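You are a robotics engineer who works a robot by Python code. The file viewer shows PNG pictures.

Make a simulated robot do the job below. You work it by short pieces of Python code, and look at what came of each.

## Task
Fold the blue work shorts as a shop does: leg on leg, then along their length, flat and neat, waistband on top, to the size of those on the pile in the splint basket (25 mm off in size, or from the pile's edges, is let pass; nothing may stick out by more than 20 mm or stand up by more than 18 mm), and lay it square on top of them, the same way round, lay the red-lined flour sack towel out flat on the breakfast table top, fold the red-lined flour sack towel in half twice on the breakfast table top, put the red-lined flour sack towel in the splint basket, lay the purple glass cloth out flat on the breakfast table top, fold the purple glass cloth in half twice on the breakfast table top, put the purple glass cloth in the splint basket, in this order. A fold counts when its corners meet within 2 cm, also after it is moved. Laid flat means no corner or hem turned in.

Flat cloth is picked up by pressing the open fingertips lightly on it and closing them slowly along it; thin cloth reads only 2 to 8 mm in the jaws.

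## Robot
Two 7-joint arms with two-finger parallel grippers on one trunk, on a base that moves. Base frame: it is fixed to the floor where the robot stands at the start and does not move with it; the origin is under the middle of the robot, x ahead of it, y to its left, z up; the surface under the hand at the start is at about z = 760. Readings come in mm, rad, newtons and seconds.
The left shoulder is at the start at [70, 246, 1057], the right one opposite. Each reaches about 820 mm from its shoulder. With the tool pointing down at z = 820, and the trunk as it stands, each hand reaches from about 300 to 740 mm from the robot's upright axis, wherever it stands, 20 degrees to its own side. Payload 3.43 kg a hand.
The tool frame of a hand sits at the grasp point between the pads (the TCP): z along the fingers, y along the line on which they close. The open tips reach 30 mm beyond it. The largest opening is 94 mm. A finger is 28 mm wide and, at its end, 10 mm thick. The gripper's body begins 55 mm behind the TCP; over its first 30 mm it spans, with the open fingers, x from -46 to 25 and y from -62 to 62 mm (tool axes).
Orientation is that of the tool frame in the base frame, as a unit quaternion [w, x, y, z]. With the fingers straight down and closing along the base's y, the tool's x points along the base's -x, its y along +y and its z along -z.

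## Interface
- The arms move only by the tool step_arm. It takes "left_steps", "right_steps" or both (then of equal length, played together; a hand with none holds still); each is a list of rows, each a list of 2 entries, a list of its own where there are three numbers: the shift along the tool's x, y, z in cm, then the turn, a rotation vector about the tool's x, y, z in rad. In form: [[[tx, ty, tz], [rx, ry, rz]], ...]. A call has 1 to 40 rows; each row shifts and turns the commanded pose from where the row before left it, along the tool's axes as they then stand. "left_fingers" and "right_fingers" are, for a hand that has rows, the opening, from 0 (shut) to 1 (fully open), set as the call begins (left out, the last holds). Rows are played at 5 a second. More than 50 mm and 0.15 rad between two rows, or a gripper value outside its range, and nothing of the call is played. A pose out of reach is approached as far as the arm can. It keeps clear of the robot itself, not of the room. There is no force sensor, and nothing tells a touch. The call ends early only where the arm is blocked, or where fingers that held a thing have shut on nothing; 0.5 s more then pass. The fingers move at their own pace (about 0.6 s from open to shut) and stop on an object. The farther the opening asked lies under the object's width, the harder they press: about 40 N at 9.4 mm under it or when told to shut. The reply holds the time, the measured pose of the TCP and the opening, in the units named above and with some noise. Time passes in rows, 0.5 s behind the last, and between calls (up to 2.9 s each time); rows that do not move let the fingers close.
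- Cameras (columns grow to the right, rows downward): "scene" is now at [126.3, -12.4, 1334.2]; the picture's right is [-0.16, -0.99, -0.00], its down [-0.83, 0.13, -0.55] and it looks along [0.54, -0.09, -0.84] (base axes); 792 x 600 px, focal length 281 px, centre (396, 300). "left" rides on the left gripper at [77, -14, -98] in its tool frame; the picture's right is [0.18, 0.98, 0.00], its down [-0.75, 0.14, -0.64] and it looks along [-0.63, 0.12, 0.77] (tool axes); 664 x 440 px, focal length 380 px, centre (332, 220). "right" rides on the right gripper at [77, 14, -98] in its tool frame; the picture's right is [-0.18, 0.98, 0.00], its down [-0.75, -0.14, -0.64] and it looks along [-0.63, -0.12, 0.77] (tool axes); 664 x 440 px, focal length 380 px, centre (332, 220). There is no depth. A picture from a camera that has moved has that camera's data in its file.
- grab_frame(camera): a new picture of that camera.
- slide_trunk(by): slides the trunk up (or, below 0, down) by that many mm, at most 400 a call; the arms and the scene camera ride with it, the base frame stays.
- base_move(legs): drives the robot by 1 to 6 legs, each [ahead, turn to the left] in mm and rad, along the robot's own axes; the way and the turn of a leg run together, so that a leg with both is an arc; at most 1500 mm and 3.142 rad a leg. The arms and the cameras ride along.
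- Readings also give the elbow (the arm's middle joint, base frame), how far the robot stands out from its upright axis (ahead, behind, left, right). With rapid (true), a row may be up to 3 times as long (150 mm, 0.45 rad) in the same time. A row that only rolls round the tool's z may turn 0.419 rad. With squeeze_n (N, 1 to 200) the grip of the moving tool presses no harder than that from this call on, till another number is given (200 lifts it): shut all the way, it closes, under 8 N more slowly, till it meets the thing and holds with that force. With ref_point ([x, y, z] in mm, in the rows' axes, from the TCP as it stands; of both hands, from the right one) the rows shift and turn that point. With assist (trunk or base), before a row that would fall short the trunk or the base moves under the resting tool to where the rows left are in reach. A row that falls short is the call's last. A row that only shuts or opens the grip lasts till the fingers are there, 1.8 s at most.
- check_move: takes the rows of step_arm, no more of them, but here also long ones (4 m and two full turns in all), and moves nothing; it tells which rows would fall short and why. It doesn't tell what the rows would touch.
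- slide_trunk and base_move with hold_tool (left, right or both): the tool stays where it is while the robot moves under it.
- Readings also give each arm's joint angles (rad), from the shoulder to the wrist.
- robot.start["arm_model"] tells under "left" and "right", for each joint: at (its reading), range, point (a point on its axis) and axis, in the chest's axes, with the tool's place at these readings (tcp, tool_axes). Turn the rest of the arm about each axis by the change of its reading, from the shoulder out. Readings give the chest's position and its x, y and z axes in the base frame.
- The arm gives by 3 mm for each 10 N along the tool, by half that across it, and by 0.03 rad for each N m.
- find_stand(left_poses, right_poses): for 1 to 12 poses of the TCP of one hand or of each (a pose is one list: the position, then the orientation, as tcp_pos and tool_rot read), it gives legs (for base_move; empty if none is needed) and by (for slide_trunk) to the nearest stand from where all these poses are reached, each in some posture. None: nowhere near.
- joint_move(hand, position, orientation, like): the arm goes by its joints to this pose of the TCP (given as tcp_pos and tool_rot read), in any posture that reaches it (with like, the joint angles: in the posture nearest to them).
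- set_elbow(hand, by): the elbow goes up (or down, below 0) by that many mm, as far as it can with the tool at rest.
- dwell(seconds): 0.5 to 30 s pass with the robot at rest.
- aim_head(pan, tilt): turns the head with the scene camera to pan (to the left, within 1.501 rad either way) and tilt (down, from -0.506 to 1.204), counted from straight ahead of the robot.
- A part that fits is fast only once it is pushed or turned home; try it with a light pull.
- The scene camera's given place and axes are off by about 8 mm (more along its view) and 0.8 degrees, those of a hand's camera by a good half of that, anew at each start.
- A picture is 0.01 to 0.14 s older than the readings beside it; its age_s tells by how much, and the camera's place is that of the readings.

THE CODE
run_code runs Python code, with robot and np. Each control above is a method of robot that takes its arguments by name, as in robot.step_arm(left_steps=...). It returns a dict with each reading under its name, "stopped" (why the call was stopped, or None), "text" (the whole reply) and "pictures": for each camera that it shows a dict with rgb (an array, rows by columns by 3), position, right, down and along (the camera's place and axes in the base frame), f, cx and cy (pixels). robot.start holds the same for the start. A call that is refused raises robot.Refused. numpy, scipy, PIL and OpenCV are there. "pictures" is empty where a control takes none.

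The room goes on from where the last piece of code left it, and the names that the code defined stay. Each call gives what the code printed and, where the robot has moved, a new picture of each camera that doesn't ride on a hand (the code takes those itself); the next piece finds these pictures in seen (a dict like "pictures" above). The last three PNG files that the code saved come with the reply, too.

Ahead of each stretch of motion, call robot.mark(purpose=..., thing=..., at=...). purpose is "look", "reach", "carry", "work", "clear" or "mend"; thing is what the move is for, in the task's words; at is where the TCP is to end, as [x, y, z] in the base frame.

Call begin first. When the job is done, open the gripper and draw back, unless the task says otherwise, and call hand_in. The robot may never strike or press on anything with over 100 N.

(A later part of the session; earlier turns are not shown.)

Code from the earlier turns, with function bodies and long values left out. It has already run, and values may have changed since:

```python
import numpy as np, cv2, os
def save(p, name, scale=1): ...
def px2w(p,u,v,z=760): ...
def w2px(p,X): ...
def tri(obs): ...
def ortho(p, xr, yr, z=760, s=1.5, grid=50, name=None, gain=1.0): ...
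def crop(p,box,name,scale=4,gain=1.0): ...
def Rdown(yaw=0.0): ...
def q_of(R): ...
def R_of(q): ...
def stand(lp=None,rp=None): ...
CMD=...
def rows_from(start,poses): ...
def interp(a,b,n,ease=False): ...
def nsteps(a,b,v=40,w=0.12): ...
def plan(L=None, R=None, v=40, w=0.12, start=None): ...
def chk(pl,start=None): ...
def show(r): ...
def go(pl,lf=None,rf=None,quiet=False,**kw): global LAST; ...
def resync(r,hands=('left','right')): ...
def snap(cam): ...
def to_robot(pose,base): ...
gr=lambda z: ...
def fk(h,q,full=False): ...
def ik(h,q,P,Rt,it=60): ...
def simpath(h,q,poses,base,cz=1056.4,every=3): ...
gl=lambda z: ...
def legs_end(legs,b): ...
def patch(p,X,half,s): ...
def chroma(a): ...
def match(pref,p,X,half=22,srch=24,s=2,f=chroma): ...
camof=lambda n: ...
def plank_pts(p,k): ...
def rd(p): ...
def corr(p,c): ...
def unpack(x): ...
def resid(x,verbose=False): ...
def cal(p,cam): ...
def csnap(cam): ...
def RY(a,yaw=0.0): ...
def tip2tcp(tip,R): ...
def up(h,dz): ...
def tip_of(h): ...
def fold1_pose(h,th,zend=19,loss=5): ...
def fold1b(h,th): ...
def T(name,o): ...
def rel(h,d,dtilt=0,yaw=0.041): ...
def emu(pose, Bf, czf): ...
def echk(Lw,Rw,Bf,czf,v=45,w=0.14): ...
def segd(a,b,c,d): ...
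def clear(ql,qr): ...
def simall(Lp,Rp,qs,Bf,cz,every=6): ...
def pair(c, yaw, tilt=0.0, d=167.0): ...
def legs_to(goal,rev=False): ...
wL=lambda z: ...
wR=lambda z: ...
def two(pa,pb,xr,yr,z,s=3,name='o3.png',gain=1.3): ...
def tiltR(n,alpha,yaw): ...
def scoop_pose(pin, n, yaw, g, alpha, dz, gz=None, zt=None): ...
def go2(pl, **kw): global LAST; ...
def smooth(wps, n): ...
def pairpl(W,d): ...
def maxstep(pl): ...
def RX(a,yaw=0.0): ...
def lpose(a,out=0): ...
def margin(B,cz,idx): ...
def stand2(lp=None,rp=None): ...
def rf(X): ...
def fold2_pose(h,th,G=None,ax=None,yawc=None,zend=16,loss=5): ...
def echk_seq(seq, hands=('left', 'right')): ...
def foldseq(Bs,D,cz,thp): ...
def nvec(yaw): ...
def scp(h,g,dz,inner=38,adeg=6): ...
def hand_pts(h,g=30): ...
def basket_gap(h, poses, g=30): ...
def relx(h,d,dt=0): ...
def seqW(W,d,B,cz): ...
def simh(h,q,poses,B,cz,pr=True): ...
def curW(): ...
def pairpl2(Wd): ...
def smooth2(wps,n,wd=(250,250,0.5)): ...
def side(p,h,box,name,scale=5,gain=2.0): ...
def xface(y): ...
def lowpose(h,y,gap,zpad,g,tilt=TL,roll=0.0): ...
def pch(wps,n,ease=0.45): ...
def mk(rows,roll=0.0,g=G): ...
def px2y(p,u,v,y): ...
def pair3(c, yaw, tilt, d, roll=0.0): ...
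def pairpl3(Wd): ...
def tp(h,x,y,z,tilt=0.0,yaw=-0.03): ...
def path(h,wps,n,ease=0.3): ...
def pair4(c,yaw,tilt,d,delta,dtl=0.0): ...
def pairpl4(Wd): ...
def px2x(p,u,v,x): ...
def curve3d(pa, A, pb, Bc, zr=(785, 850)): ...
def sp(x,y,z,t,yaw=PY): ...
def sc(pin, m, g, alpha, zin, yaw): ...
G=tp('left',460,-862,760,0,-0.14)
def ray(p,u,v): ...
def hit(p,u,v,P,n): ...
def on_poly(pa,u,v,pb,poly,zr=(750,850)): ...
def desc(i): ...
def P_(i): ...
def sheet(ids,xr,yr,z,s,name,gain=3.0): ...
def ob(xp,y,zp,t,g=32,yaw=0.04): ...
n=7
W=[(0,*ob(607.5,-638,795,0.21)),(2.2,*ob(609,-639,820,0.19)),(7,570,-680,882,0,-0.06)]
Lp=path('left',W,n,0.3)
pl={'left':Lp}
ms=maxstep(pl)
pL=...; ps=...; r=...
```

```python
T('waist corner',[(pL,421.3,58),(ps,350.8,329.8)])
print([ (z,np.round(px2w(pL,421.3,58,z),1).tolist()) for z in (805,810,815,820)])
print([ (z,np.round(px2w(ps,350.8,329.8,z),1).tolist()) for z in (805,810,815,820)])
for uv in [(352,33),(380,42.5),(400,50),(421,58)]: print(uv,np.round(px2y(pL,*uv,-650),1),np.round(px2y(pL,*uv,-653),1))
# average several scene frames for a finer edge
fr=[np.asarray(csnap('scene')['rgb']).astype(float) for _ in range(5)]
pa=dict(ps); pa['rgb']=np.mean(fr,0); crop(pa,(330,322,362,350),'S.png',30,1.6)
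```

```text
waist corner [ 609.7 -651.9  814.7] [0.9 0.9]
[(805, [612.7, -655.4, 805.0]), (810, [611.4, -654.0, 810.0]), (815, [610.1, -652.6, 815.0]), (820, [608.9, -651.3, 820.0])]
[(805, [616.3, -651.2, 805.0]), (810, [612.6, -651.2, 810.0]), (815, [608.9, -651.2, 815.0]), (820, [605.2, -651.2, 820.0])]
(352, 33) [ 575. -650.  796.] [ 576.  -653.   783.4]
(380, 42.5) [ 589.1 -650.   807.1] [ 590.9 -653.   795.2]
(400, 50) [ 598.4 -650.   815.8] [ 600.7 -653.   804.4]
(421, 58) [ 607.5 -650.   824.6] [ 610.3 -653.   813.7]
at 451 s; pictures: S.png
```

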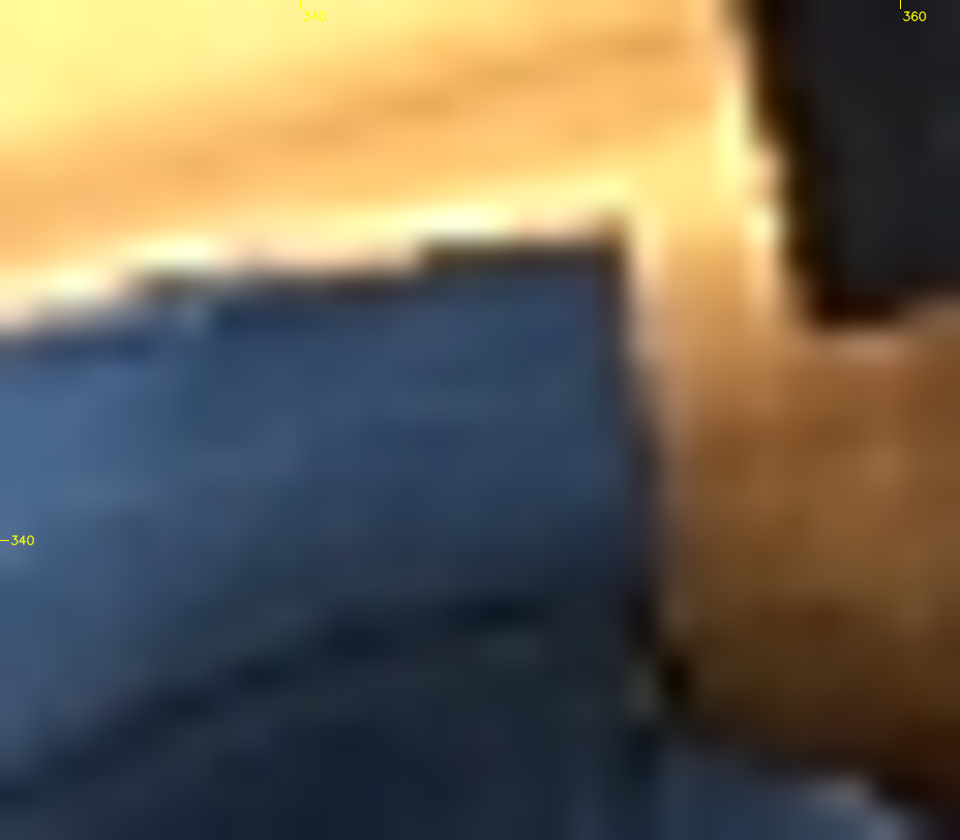

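```python
from scipy.spatial.transform import Slerp
def gp(x,y,z,pitch,yaw,roll=0.0):
    # tip pose: Rdown(yaw) pitched so the tool points along heading yaw (away from its camera); roll about the heading
    return tip2tcp((x,y,z),RY(-pitch,yaw)*RX(roll,yaw)*Rdown(yaw))
def yaw_of(h):
    x=CMD[h][1].apply([-1.,0,0]); return np.arctan2(x[1],x[0])
pit,yw=0.84,-0.62
a=np.array([np.sin(pit)*np.cos(yw),np.sin(pit)*np.sin(yw),-np.cos(pit)])
TN=np.array([382.5,-941,775.5]); pre=TN-42*a
t0=tip_of('right'); y0=yaw_of('right'); print(t0,y0,pre)
n=16
Rp=[gp(*w) for w in pch([(0,*t0,0,y0),(6,318,-965,862,0.5,-0.1),(9,*(TN-68*a+[0,-4,3]),0.8,-0.56),(11,*pre,pit,yw)],n,0.3)]
Lp=path('left',[(0,570,-680,882,0,-0.06),(11,505,-800,892,0,-0.14)],n,0.4)
pl={'left':Lp,'right':Rp}
print(maxstep(pl),basket_gap('right',Rp+[gp(*TN,pit,yw)],26),basket_gap('left',Lp,32))
r=chk({'left':Lp+[Lp[-1]],'right':Rp+[gp(*TN,pit,yw)]})
```

```text
[  279.27812477 -1063.53303664   895.70011992] 0.7706669811700863 [ 357.04594228 -922.82811894  803.53343869]
{'left': (np.float64(10.5), np.float64(0.006)), 'right': (np.float64(23.1), np.float64(0.172))} (np.float64(10.8), np.float64(765.1)) (np.float64(42.0), np.float64(882.4))
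right hand would fall short: row 8, 9, 10, 11, 12, 13, 14, 15, 16 (row 8: joint 4 at its end (1 is at the shoulder); short by 8.0 mm and 0.07 rad; another posture of the arm reaches the last pose; with assist the robot looks for a place from which the rows are in reach)
at 451 s; pictures: scene
```

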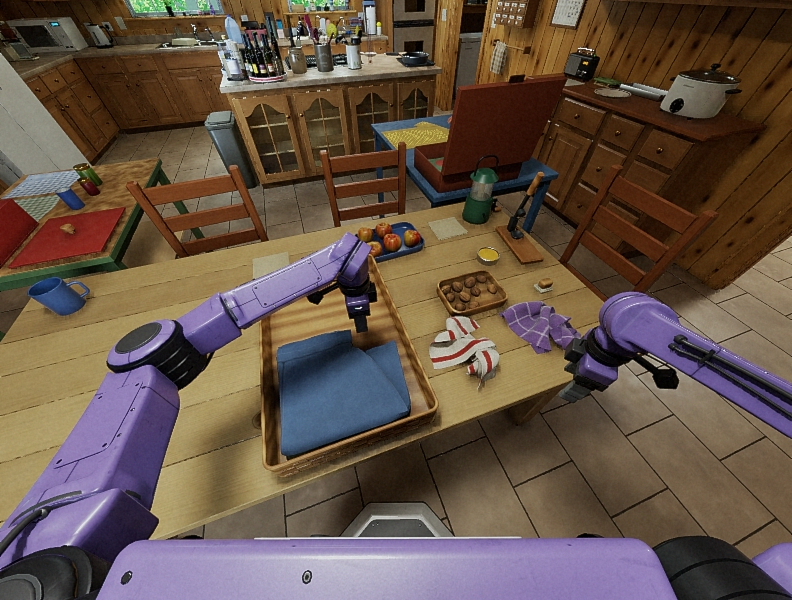

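```python
pit,yw=0.82,-0.56
a=np.array([np.sin(pit)*np.cos(yw),np.sin(pit)*np.sin(yw),-np.cos(pit)])
TN=np.array([383,-940.5,775.5]); pre=TN-40*a
n=17
Rp=[gp(*w) for w in pch([(0,*t0,0,y0),(5.5,348,-985,855,0.4,0.1),(9,355,-935,822,0.7,-0.38),(11,*pre,pit,yw)],n,0.2)]
Lp=path('left',[(0,570,-680,882,0,-0.06),(11,505,-800,892,0,-0.14)],n,0.4)
pl={'left':Lp,'right':Rp}
ms=maxstep(pl); print(ms,basket_gap('right',Rp+[gp(*TN,pit,yw)],26),basket_gap('left',Lp,32))
r=chk({'left':Lp+[Lp[-1]],'right':Rp+[gp(*TN,pit,yw)]})
if 'every row' in r['text'] and ms['right'][1]<0.149:
    robot.mark(purpose='reach',thing='red-lined flour sack towel',at=[round(float(v)) for v in gp(*TN,pit,yw)[0]])
    r=go2(pl,rf=28/94)
    pR=csnap('right'); pL=csnap('left'); save(pR,'R.png',1.5); save(pL,'L.png',1.5)
```

```text
{'left': (np.float64(9.9), np.float64(0.006)), 'right': (np.float64(15.4), np.float64(0.123))} (np.float64(17.9), np.float64(765.3)) (np.float64(42.1), np.float64(882.4))
every row is in reach
t 454.9 stopped None base [14.6, -602.3, -0.281] chest z 1151
 left [ 505.1 -800.2  922.4] err [ 0.1 -0.2  0.4] rot err 0.003 w 32.0 j [1.37 0.09 1.73 1.25 0.67 2.01 2.18] elbow [426.0, -474.0, 1097.0]
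 right [ 339.4 -913.9  823.7] err [-0.2 -0.6  0.4] rot err 0.005 w 28.6 j [ 1.6   0.85  0.76  2.39 -2.37 -1.79  2.78] elbow [158.0, -1116.0, 1135.0]
at 455 s; pictures: scene, R.png, L.png
```

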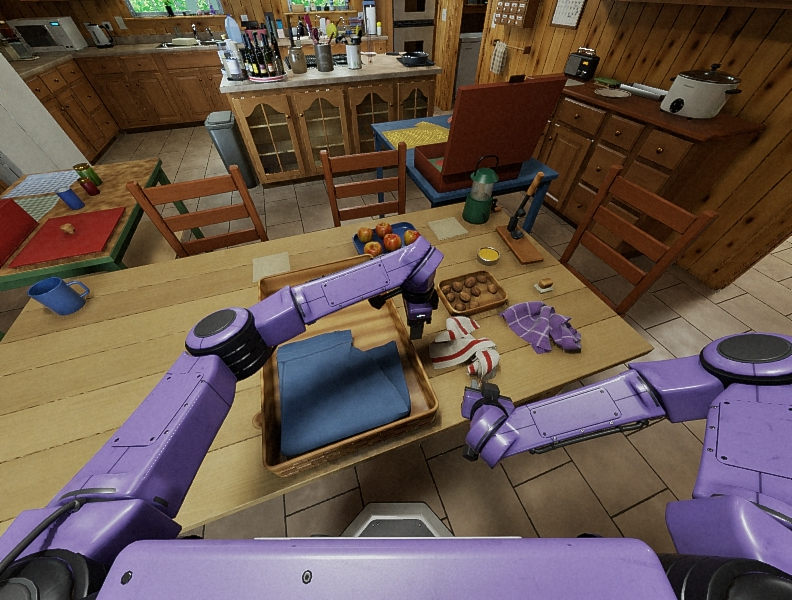

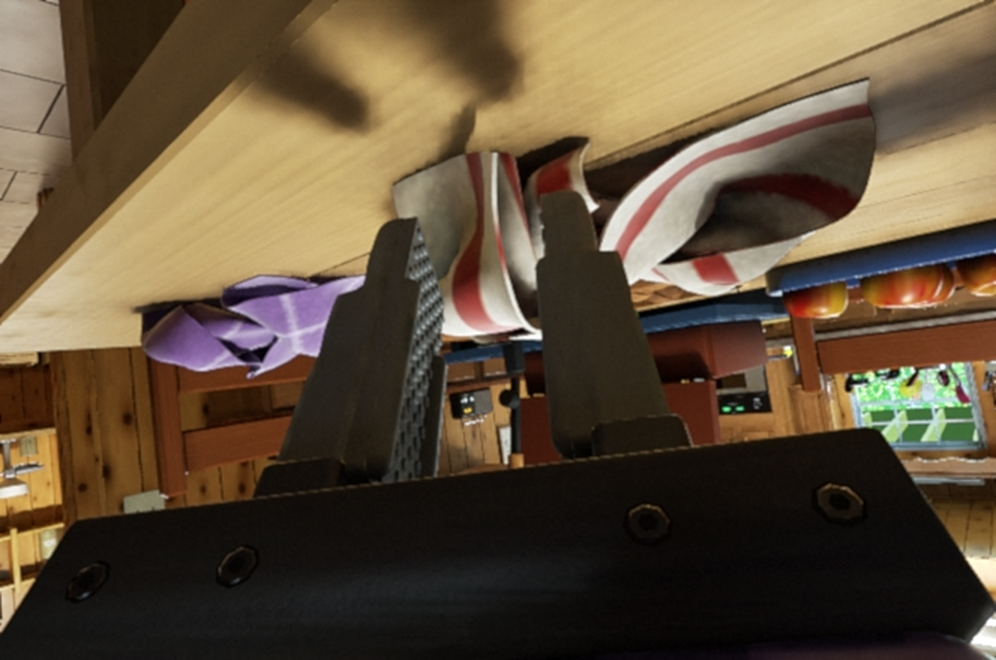

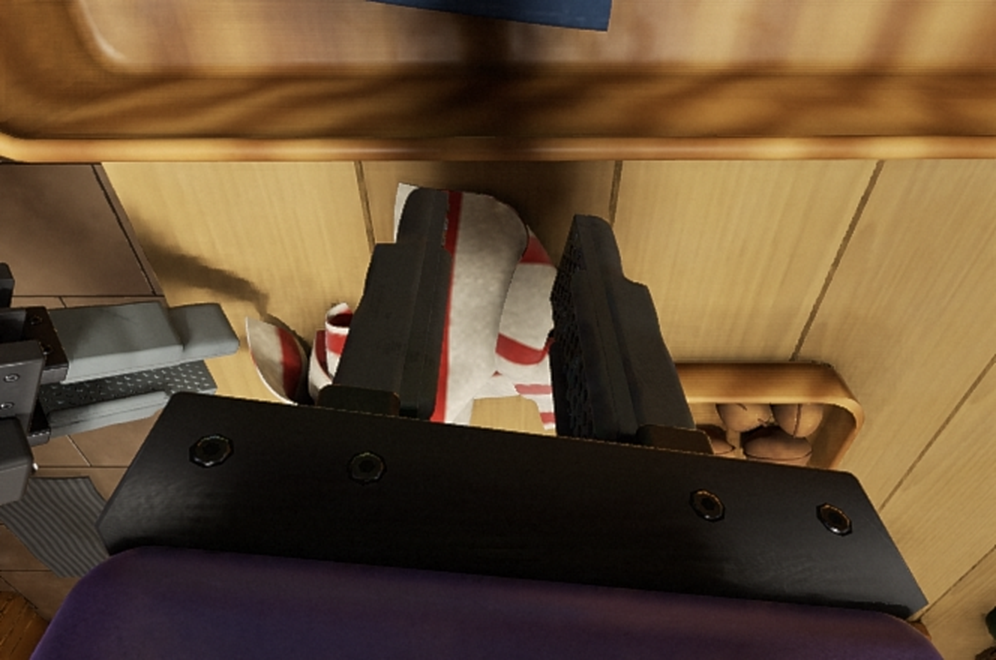

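```python
Rp=[gp(*(pre+(TN-pre)*s),pit,yw) for s in (0.25,0.55,0.82,0.96,1.0)]
r=go2({'right':Rp})
pR=csnap('right'); pL=csnap('left'); crop(pR,(220,60,440,300),'R0.png',3,1.4)
r=go2({'right':[Rp[-1]]*2},rf=0,squeeze_n=22)
pR=csnap('right'); pL=csnap('left'); crop(pR,(220,60,440,300),'R.png',3,1.4); crop(pL,(60,150,280,300),'L.png',4,1.4)
```

```text
t 456.4 stopped None base [14.6, -602.3, -0.281] chest z 1151
 left [ 505.2 -800.   922.4] err [0.2 0.  0.4] rot err 0.003 w 32.0 j [1.37 0.09 1.73 1.25 0.67 2.01 2.18] elbow [426.0, -474.0, 1097.0]
 right [ 363.9 -929.   796.4] err [-0.5 -0.2  0.4] rot err 0.007 w 28.6 j [ 1.58  0.81  0.74  2.26 -2.44 -1.66  2.73] elbow [167.0, -1110.0, 1131.0]
t 458.6 stopped None base [14.6, -602.3, -0.281] chest z 1151
 left [ 505.2 -800.   922.3] err [0.2 0.  0.3] rot err 0.003 w 32.0 j [1.37 0.09 1.73 1.25 0.67 2.01 2.18] elbow [426.0, -474.0, 1097.0]
 right [ 364.2 -928.6  796.1] err [-0.2  0.2  0.1] rot err 0.005 w 2.0 j [ 1.57  0.81  0.74  2.26 -2.45 -1.66  2.74] elbow [167.0, -1110.0, 1130.0]
at 459 s; pictures: scene, R0.png, R.png, L.png
```

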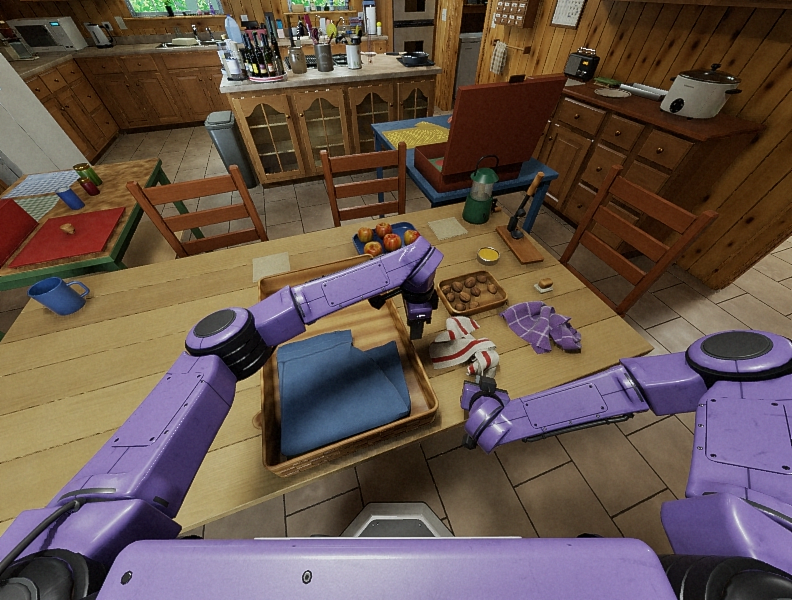

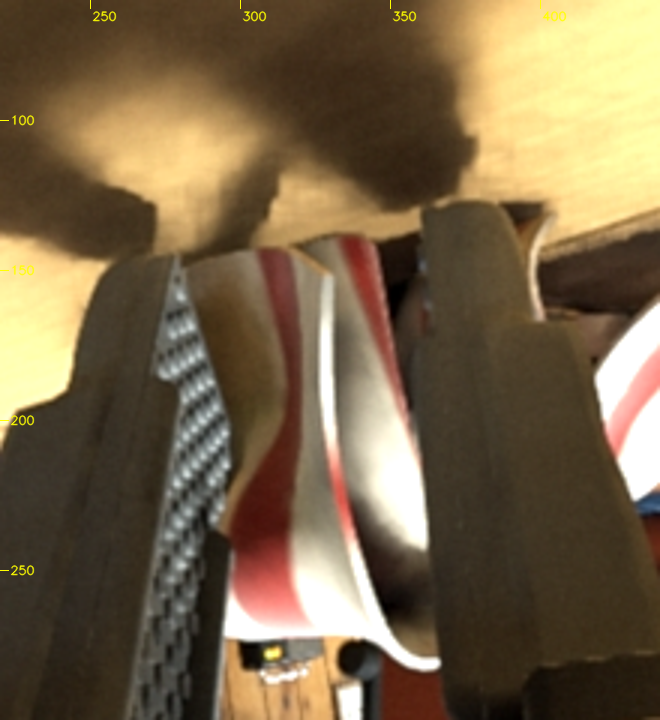

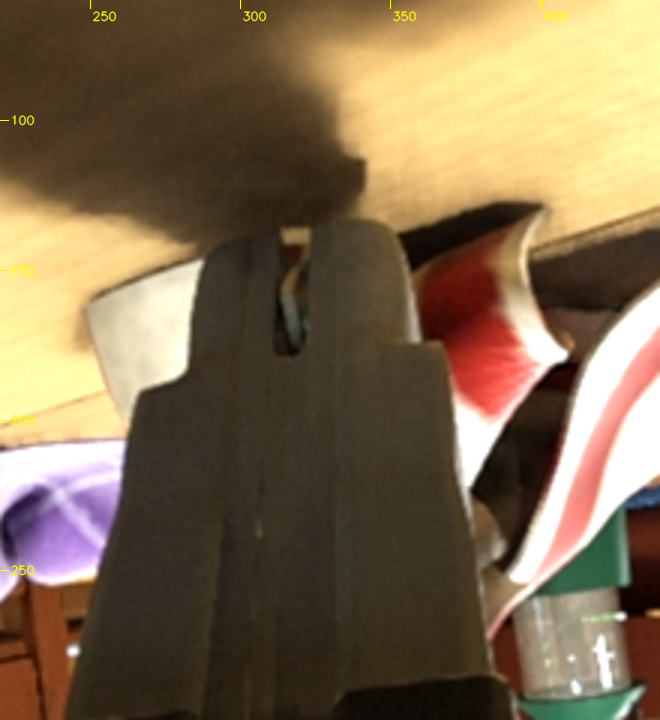

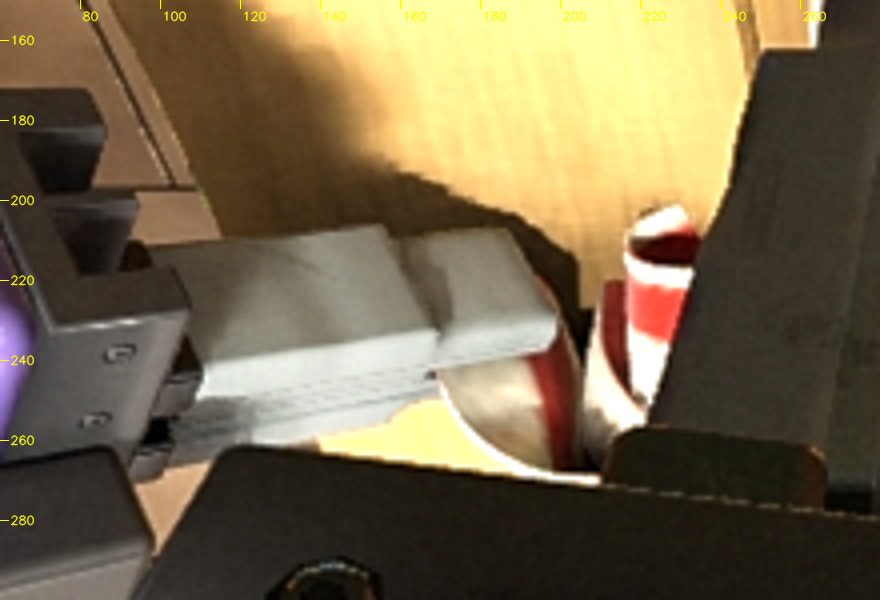

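```python
n=14
Rp=[gp(*w) for w in pch([(0,*TN,pit,yw),(2,386,-948,795,0.76,-0.48),(10,385,-1015,850,0.25,0.4)],n,0.3)]
Lp=path('left',[(0,505,-800,892,0,-0.14),(4,485,-835,886,0,-0.14),(7,464,-858,850,0,-0.14),(10,460,-862,795,0,-0.14)],n,0.3)
pl={'left':Lp,'right':Rp}
ms=maxstep(pl); print(ms,basket_gap('right',Rp,2),basket_gap('left',Lp,32))
r=chk({'left':Lp+[G],'right':Rp+[Rp[-1]]})
if 'every row' in r['text'] and ms['right'][1]<0.149:
    robot.mark(purpose='reach',thing='red-lined flour sack towel',at=[460,-862,790])
    r=go2(pl)
    pR=csnap('right'); pL=csnap('left'); ps=csnap('scene'); save(pR,'R.png',1.5); save(pL,'L.png',1.5)
    ortho(pL,(410,520),(-920,-810),z=759,s=6,grid=10,name='o.png')
```

```text
{'left': (np.float64(15.1), np.float64(0.0)), 'right': (np.float64(10.8), np.float64(0.114))} (np.float64(23.0), np.float64(770.9)) (np.float64(31.3), np.float64(795.0))
every row is in reach
t 462.0 stopped None base [14.6, -602.3, -0.281] chest z 1152
 left [ 459.9 -862.1  825.5] err [-0.1 -0.1  0.5] rot err 0.003 w 32.0 j [ 1.19 -0.17  1.68  0.98  0.6   1.81  2.28] elbow [383.0, -537.0, 1051.0]
 right [  378.  -1017.9   878.7] err [-0.2 -0.  -0.4] rot err 0.004 w 2.0 j [ 2.37  1.04  0.36  2.06 -1.22 -0.86  0.29] elbow [70.0, -1133.0, 1245.0]
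at 462 s; pictures: scene, R.png, L.png, o.png
```

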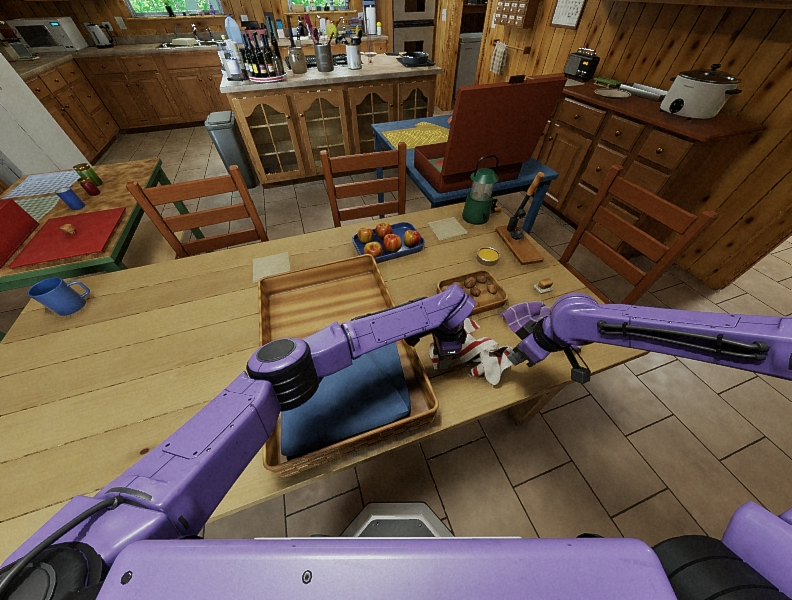

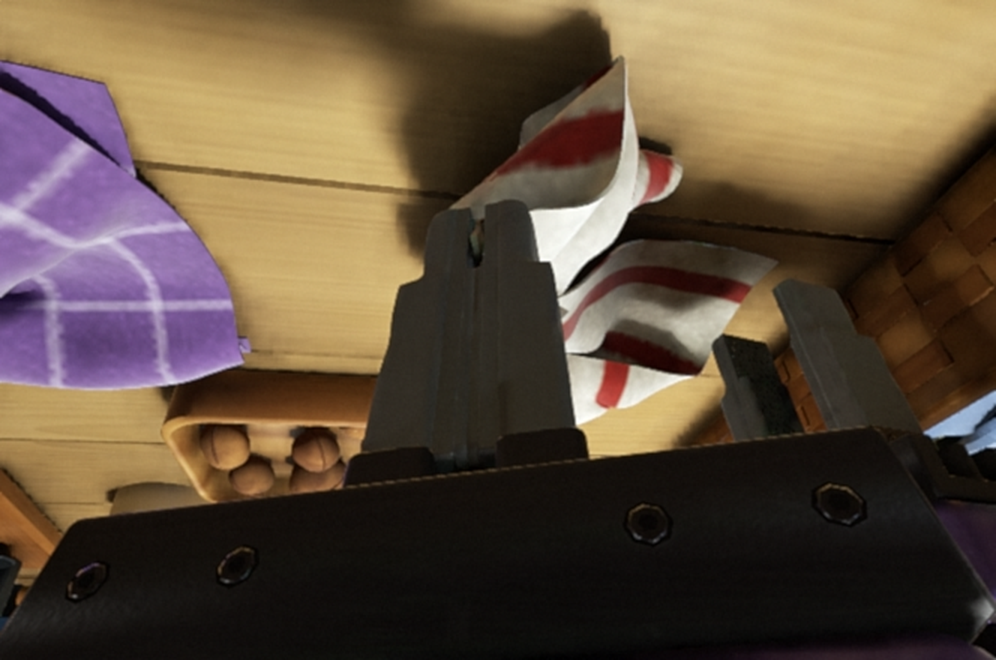

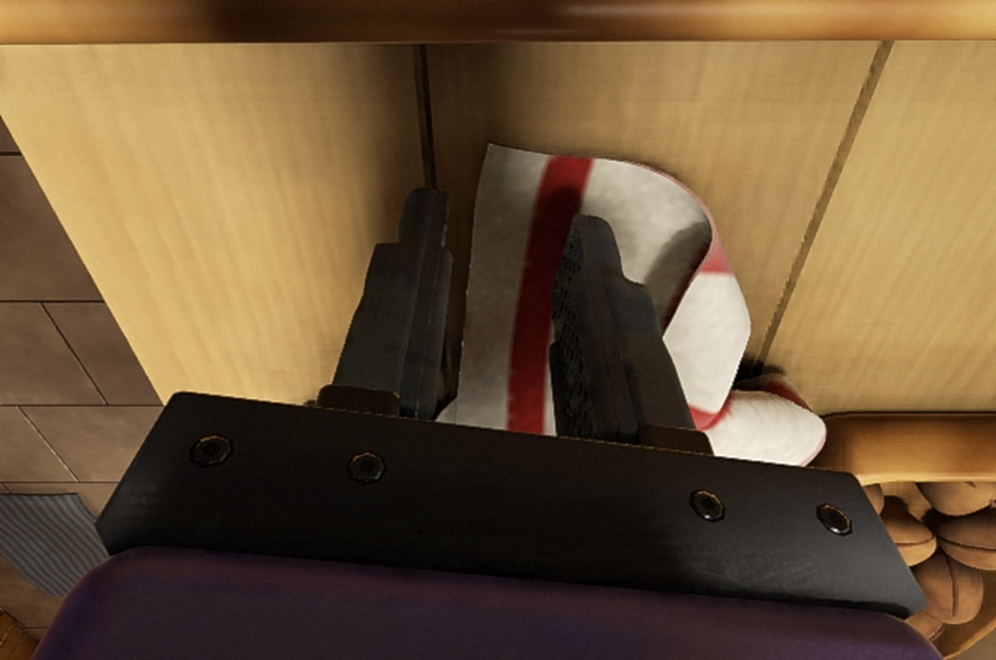

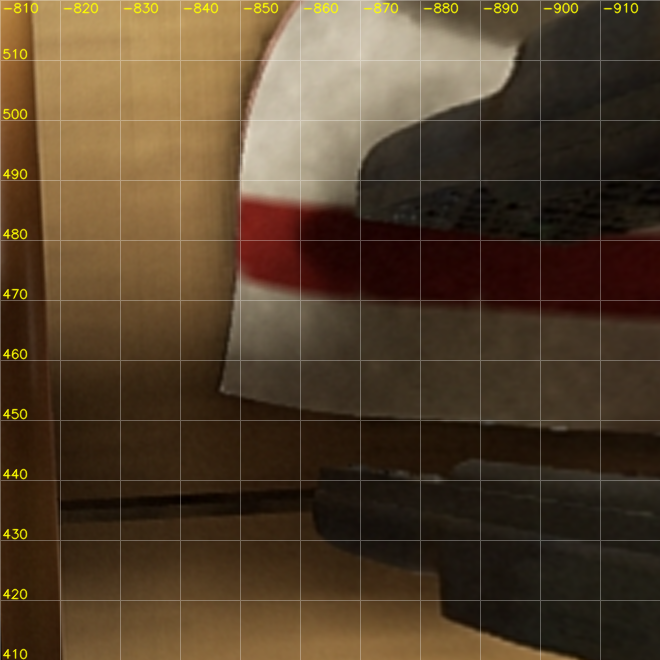

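```python
m=np.array([np.cos(-0.14),np.sin(-0.14)]); pin=np.array([475.5,-865.]); yl=-0.14+1.5*np.pi; al=0.08
P0=sc(pin,m,32,al,760.8,yl)
print(np.round(P0[0],1),np.round(P0[1].apply([0,0,1]),2),basket_gap('left',[P0],32))
Lp=[sc(pin,m,32,al*s,z,yl) for s,z in ((0.4,784),(0.8,772),(1,765),(1,762),(1,760.8))]
print(maxstep({'left':Lp}))
r=go2({'left':Lp})
Lp=[sc(pin,m,g,al,760.8,yl) for g in (24,18,12.5,7,3,2,2)]
r=go2({'left':Lp},lf=0,squeeze_n=22)
pR=csnap('right'); pL=csnap('left'); crop(pL,(220,40,460,260),'L.png',4,1.6); crop(pR,(400,130,620,300),'R.png',4,1.4)
```

```text
[ 457.3 -862.4  789.4] [ 0.08 -0.01 -1.  ] (np.float64(17.0), np.float64(757.6))
{'left': (np.float64(12.6), np.float64(0.032))}
t 463.5 stopped None base [14.6, -602.3, -0.281] chest z 1152
 left [ 457.2 -862.8  792.4] err [-0.1 -0.4  3. ] rot err 0.005 w 32.0 j [ 1.13 -0.17  1.64  0.98  0.53  1.72  2.36] elbow [375.0, -536.0, 1035.0]
 right [  377.8 -1017.5   878.9] err [-0.4  0.4 -0.2] rot err 0.004 w 2.0 j [ 2.37  1.04  0.36  2.06 -1.22 -0.86  0.29] elbow [70.0, -1133.0, 1245.0]
t 465.1 stopped None base [14.6, -602.3, -0.281] chest z 1152
 left [ 471.9 -865.   792. ] err [-0.2 -0.5  1.4] rot err 0.004 w 0.0 j [ 1.14 -0.19  1.65  0.91  0.55  1.69  2.32] elbow [373.0, -542.0, 1038.0]
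 right [  377.5 -1017.7   879. ] err [-0.7  0.2 -0.1] rot err 0.004 w 2.0 j [ 2.38  1.04  0.36  2.06 -1.22 -0.86  0.29] elbow [70.0, -1133.0, 1245.0]
at 465 s; pictures: scene, L.png, R.png
```

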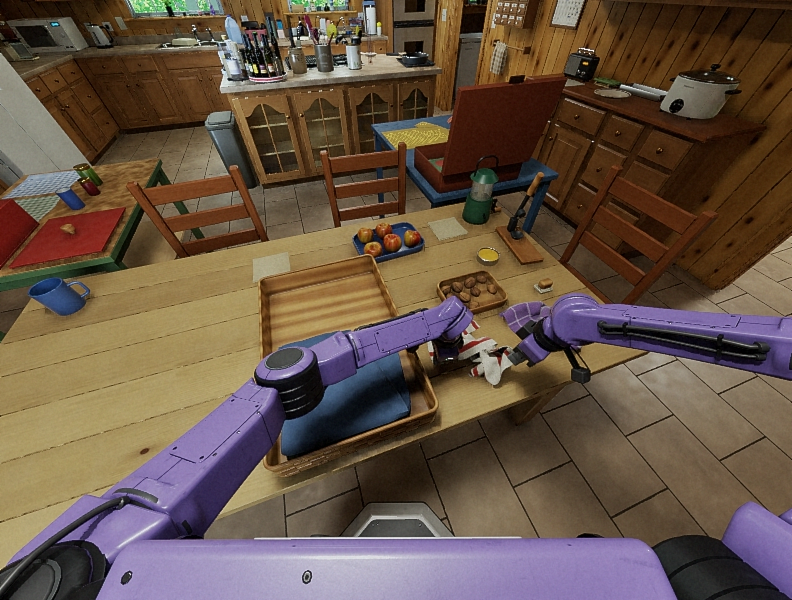

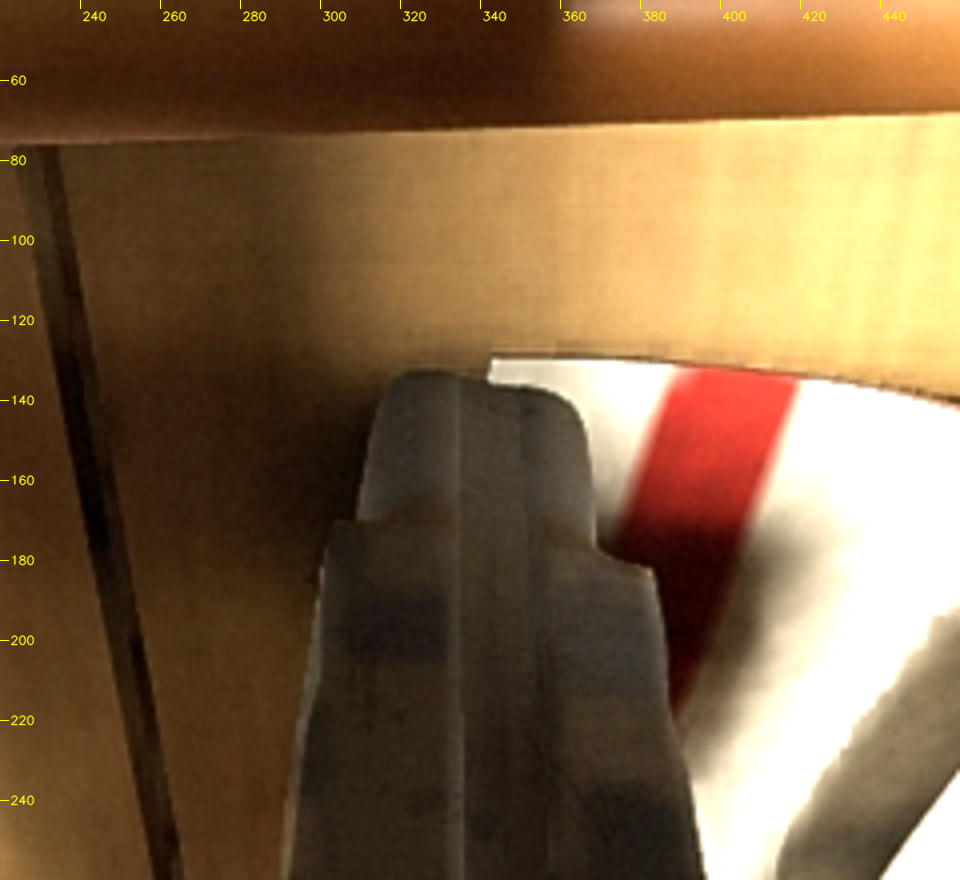

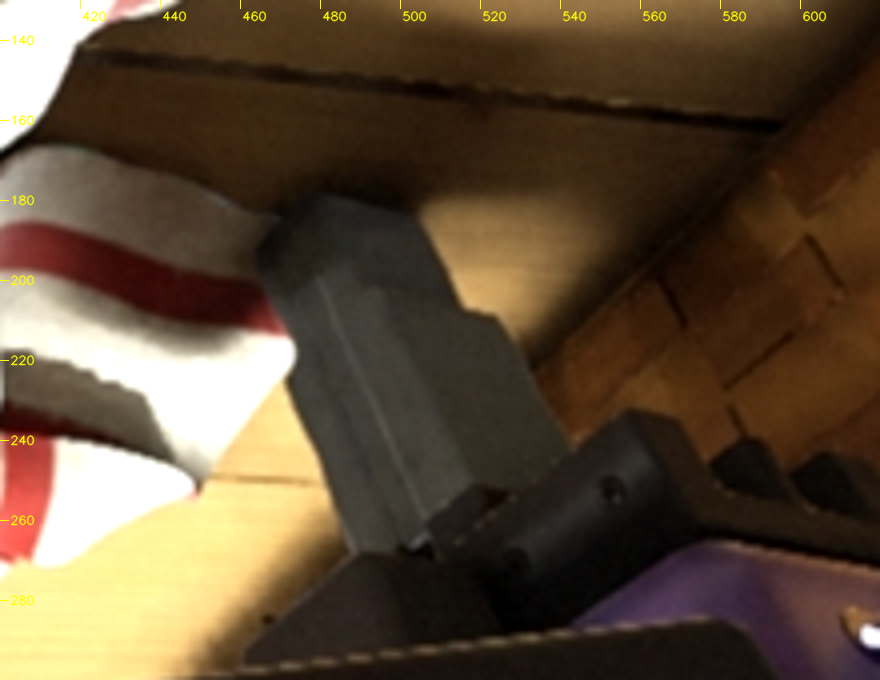

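```python
print(np.round(px2w(pL,342.8,129.5,759),1),np.round(px2w(pL,420,134,759),1),np.round(px2w(pL,390,131,759),1))
for uv in [(465,183),(450,175),(430,168),(410,166)]: print(uv,np.round(px2w(pR,*uv,759),1),np.round(px2w(pR,*uv,770),1))
ortho(pL,(430,560),(-940,-810),z=759,s=6,grid=10,name='o.png',gain=1.3)
```

```text
[ 476.5 -849.5  759. ] [ 507.6 -851.4  759. ] [ 495.2 -850.1  759. ]
(465, 183) [ 473.3 -882.7  759. ] [ 462.5 -891.7  770. ]
(450, 175) [ 467.  -898.6  759. ] [ 456.5 -906.7  770. ]
(430, 168) [ 462.6 -916.9  759. ] [ 452.4 -924.   770. ]
(410, 166) [ 463.3 -932.3  759. ] [ 453.  -938.5  770. ]
at 465 s; pictures: o.png
```

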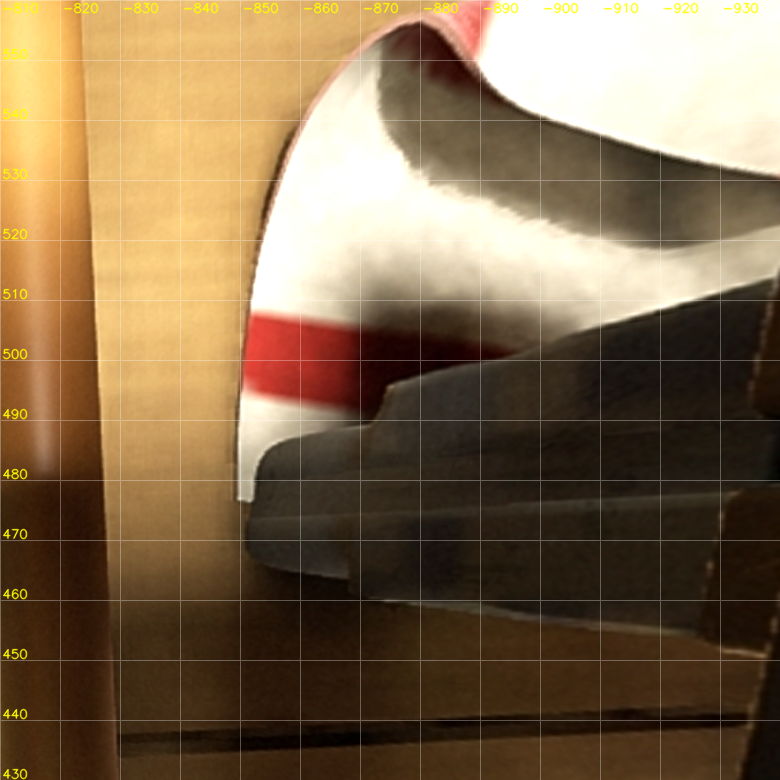

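```python
pin=np.array([495.5,-868.]); al=0.02; g0=29
P0=sc(pin,m,g0,al,760.0,yl)
c0=tip_of('left'); c1=P0[0]+P0[1].apply([0,0,30])
Lp=[tip2tcp((*(c0[:2]+(c1[:2]-c0[:2])*s),z),tiltR(m,a_,yl)) for s,z,a_ in ((0,768,0.07),(0.3,774,0.05),(0.8,774,0.03),(1,770,al),(1,764,al),(1,761,al))]+[P0]
Lc2=[sc(pin,m,g,al,760.0,yl) for g in (22,16,10.5,5,2,2)]
r=chk({'left':Lp+Lc2})
if 'every row' in r['text']:
    robot.mark(purpose='mend',thing='red-lined flour sack towel',at=[494,-868,790])
    r=go2({'left':Lp[:1]})
    r=go2({'left':Lp[1:]},lf=g0/94,squeeze_n=200)
    pL=csnap('left'); crop(pL,(220,40,460,260),'L0.png',4,1.6)
```

```text
every row is in reach
t 465.8 stopped None base [14.6, -602.3, -0.281] chest z 1152
 left [ 472.1 -864.9  798. ] err [-0.3 -0.3  0.1] rot err 0.004 w 0.0 j [ 1.15 -0.19  1.66  0.91  0.55  1.71  2.31] elbow [375.0, -542.0, 1041.0]
 right [  377.7 -1017.8   879. ] err [-0.5  0.1 -0.1] rot err 0.004 w 2.0 j [ 2.38  1.04  0.36  2.06 -1.22 -0.86  0.29] elbow [70.0, -1133.0, 1245.0]
t 467.2 stopped None base [14.6, -602.3, -0.281] chest z 1152
 left [ 480.4 -866.3  791.9] err [-0.2 -0.4  2.2] rot err 0.004 w 28.9 j [ 1.15 -0.25  1.68  0.77  0.6   1.7   2.22] elbow [366.0, -555.0, 1044.0]
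 right [  377.7 -1017.7   879. ] err [-0.5  0.2 -0.1] rot err 0.004 w 2.0 j [ 2.38  1.04  0.36  2.06 -1.22 -0.86  0.29] elbow [70.0, -1133.0, 1245.0]
at 467 s; pictures: scene, L0.png
```

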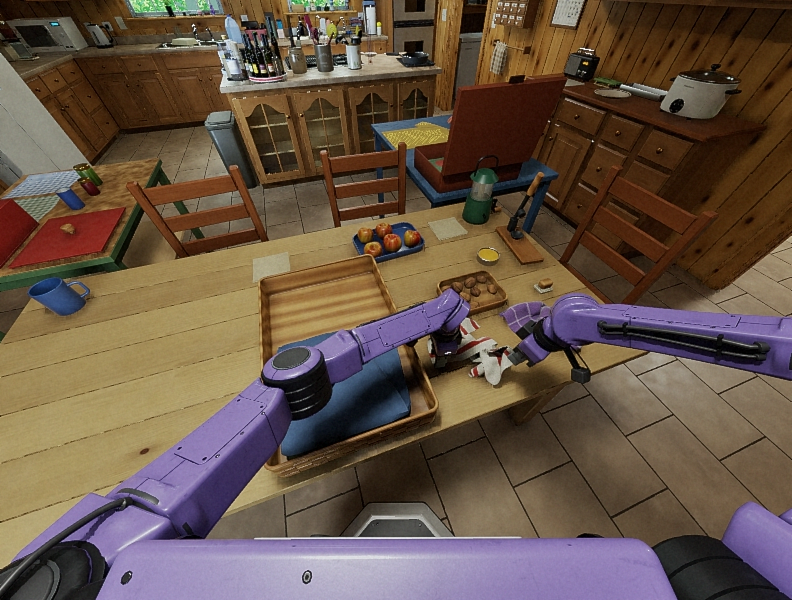

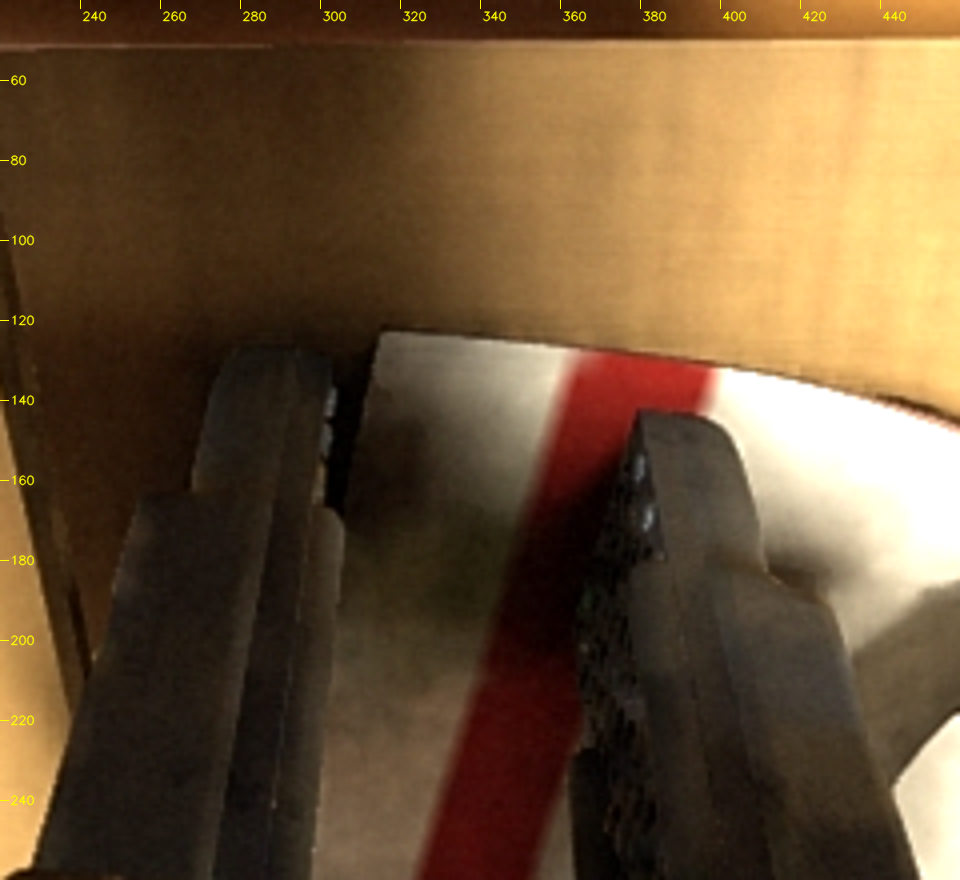

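```python
r=go2({'left':Lc2},lf=0,squeeze_n=22)
pR=csnap('right'); pL=csnap('left'); crop(pL,(220,40,460,260),'L.png',4,1.6); crop(pR,(380,130,600,300),'R.png',4,1.4)
```

```text
t 468.5 stopped None base [14.6, -602.3, -0.281] chest z 1152
 left [ 493.  -868.2  792.1] err [-0.9 -0.4  2.1] rot err 0.002 w 2.0 j [ 1.16 -0.29  1.69  0.67  0.62  1.68  2.17] elbow [361.0, -565.0, 1048.0]
 right [  377.2 -1017.6   879.2] err [-1.   0.3  0.1] rot err 0.004 w 2.0 j [ 2.38  1.04  0.36  2.06 -1.22 -0.86  0.29] elbow [70.0, -1133.0, 1245.0]
at 469 s; pictures: scene, L.png, R.png
```

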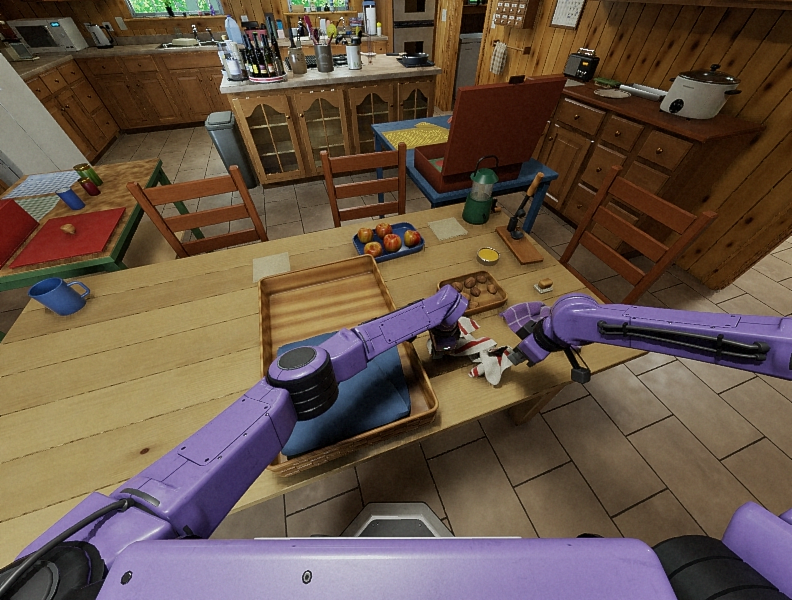

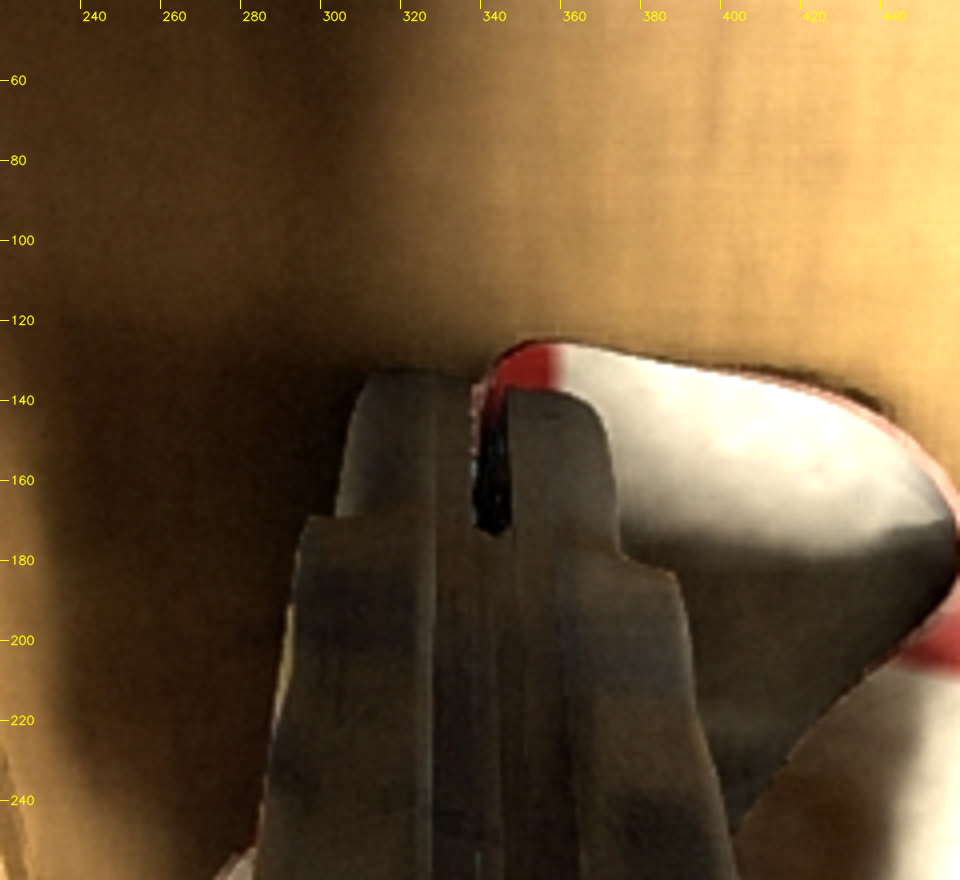

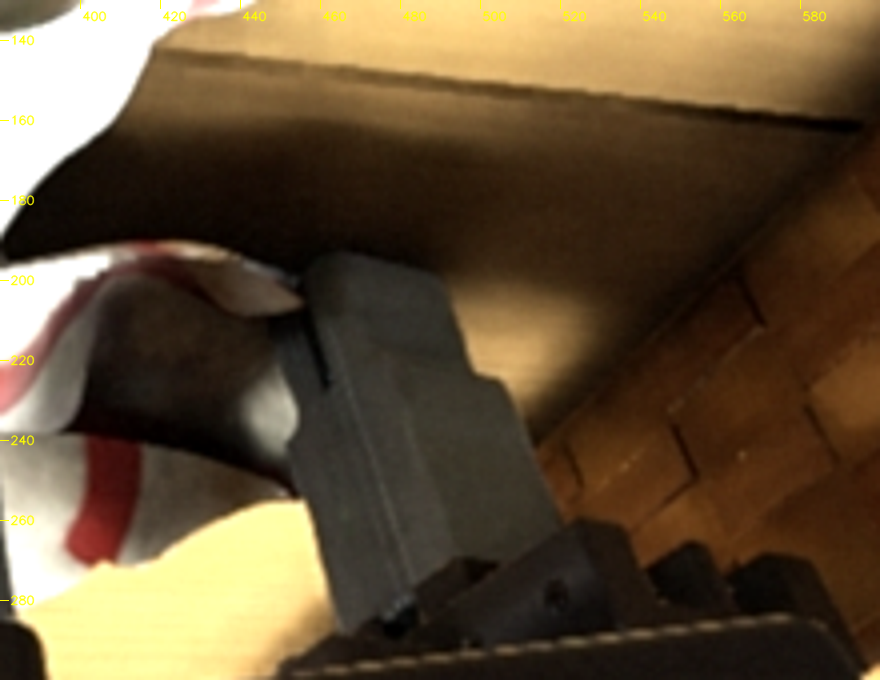

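```python
n=14
tl=tip_of('left'); tr=tip_of('right')
Lp=path('left',[(0,*tl,-0.02,-0.14),(2,490,-866,790,-0.02,-0.15),(10,470,-835,1020,-0.15,-0.3)],n,0.4)
Rp=[gp(*w) for w in pch([(0,*tr,0.25,0.4,0),(10,395,-1075,1020,0.0,np.pi/2-0.3,0.15)],n,0.4)]
pl={'left':Lp,'right':Rp}
print(np.round(Rp[-1][1].apply([0,0,1]),2),np.round(Lp[-1][1].apply([0,0,1]),2))
ms=maxstep(pl); print(ms,basket_gap('left',Lp,2)); r=chk(pl)
if 'every row' in r['text'] and ms['right'][1]<0.149:
    robot.mark(purpose='carry',thing='red-lined flour sack towel',at=[470,-835,1050])
    r=go2(pl)
    pR=csnap('right'); pL=csnap('left'); ps=csnap('scene'); save(pR,'R.png',1.5); save(pL,'L.png',1.5); crop(ps,(420,240,640,420),'S.png',5,1.2)
```

```text
[-0.14  0.04 -0.99] [ 0.14 -0.04 -0.99]
{'left': (np.float64(25.9), np.float64(0.025)), 'right': (np.float64(15.9), np.float64(0.082))} (np.float64(24.4), np.float64(765.9))
every row is in reach
t 471.9 stopped None base [14.6, -602.3, -0.281] chest z 1152
 left [ 466.2 -833.2 1050.6] err [0.5 0.5 0.9] rot err 0.002 w 2.0 j [1.62 0.01 1.77 1.33 0.67 2.15 2.1 ] elbow [423.0, -496.0, 1171.0]
 right [  398.7 -1075.7  1050. ] err [-0.6  0.6  0.3] rot err 0.004 w 2.0 j [ 2.46  0.87  0.6   1.62 -0.41 -1.81 -0.57] elbow [96.0, -1105.0, 1293.0]
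at 474 s; pictures: scene, R.png, L.png, S.png
```

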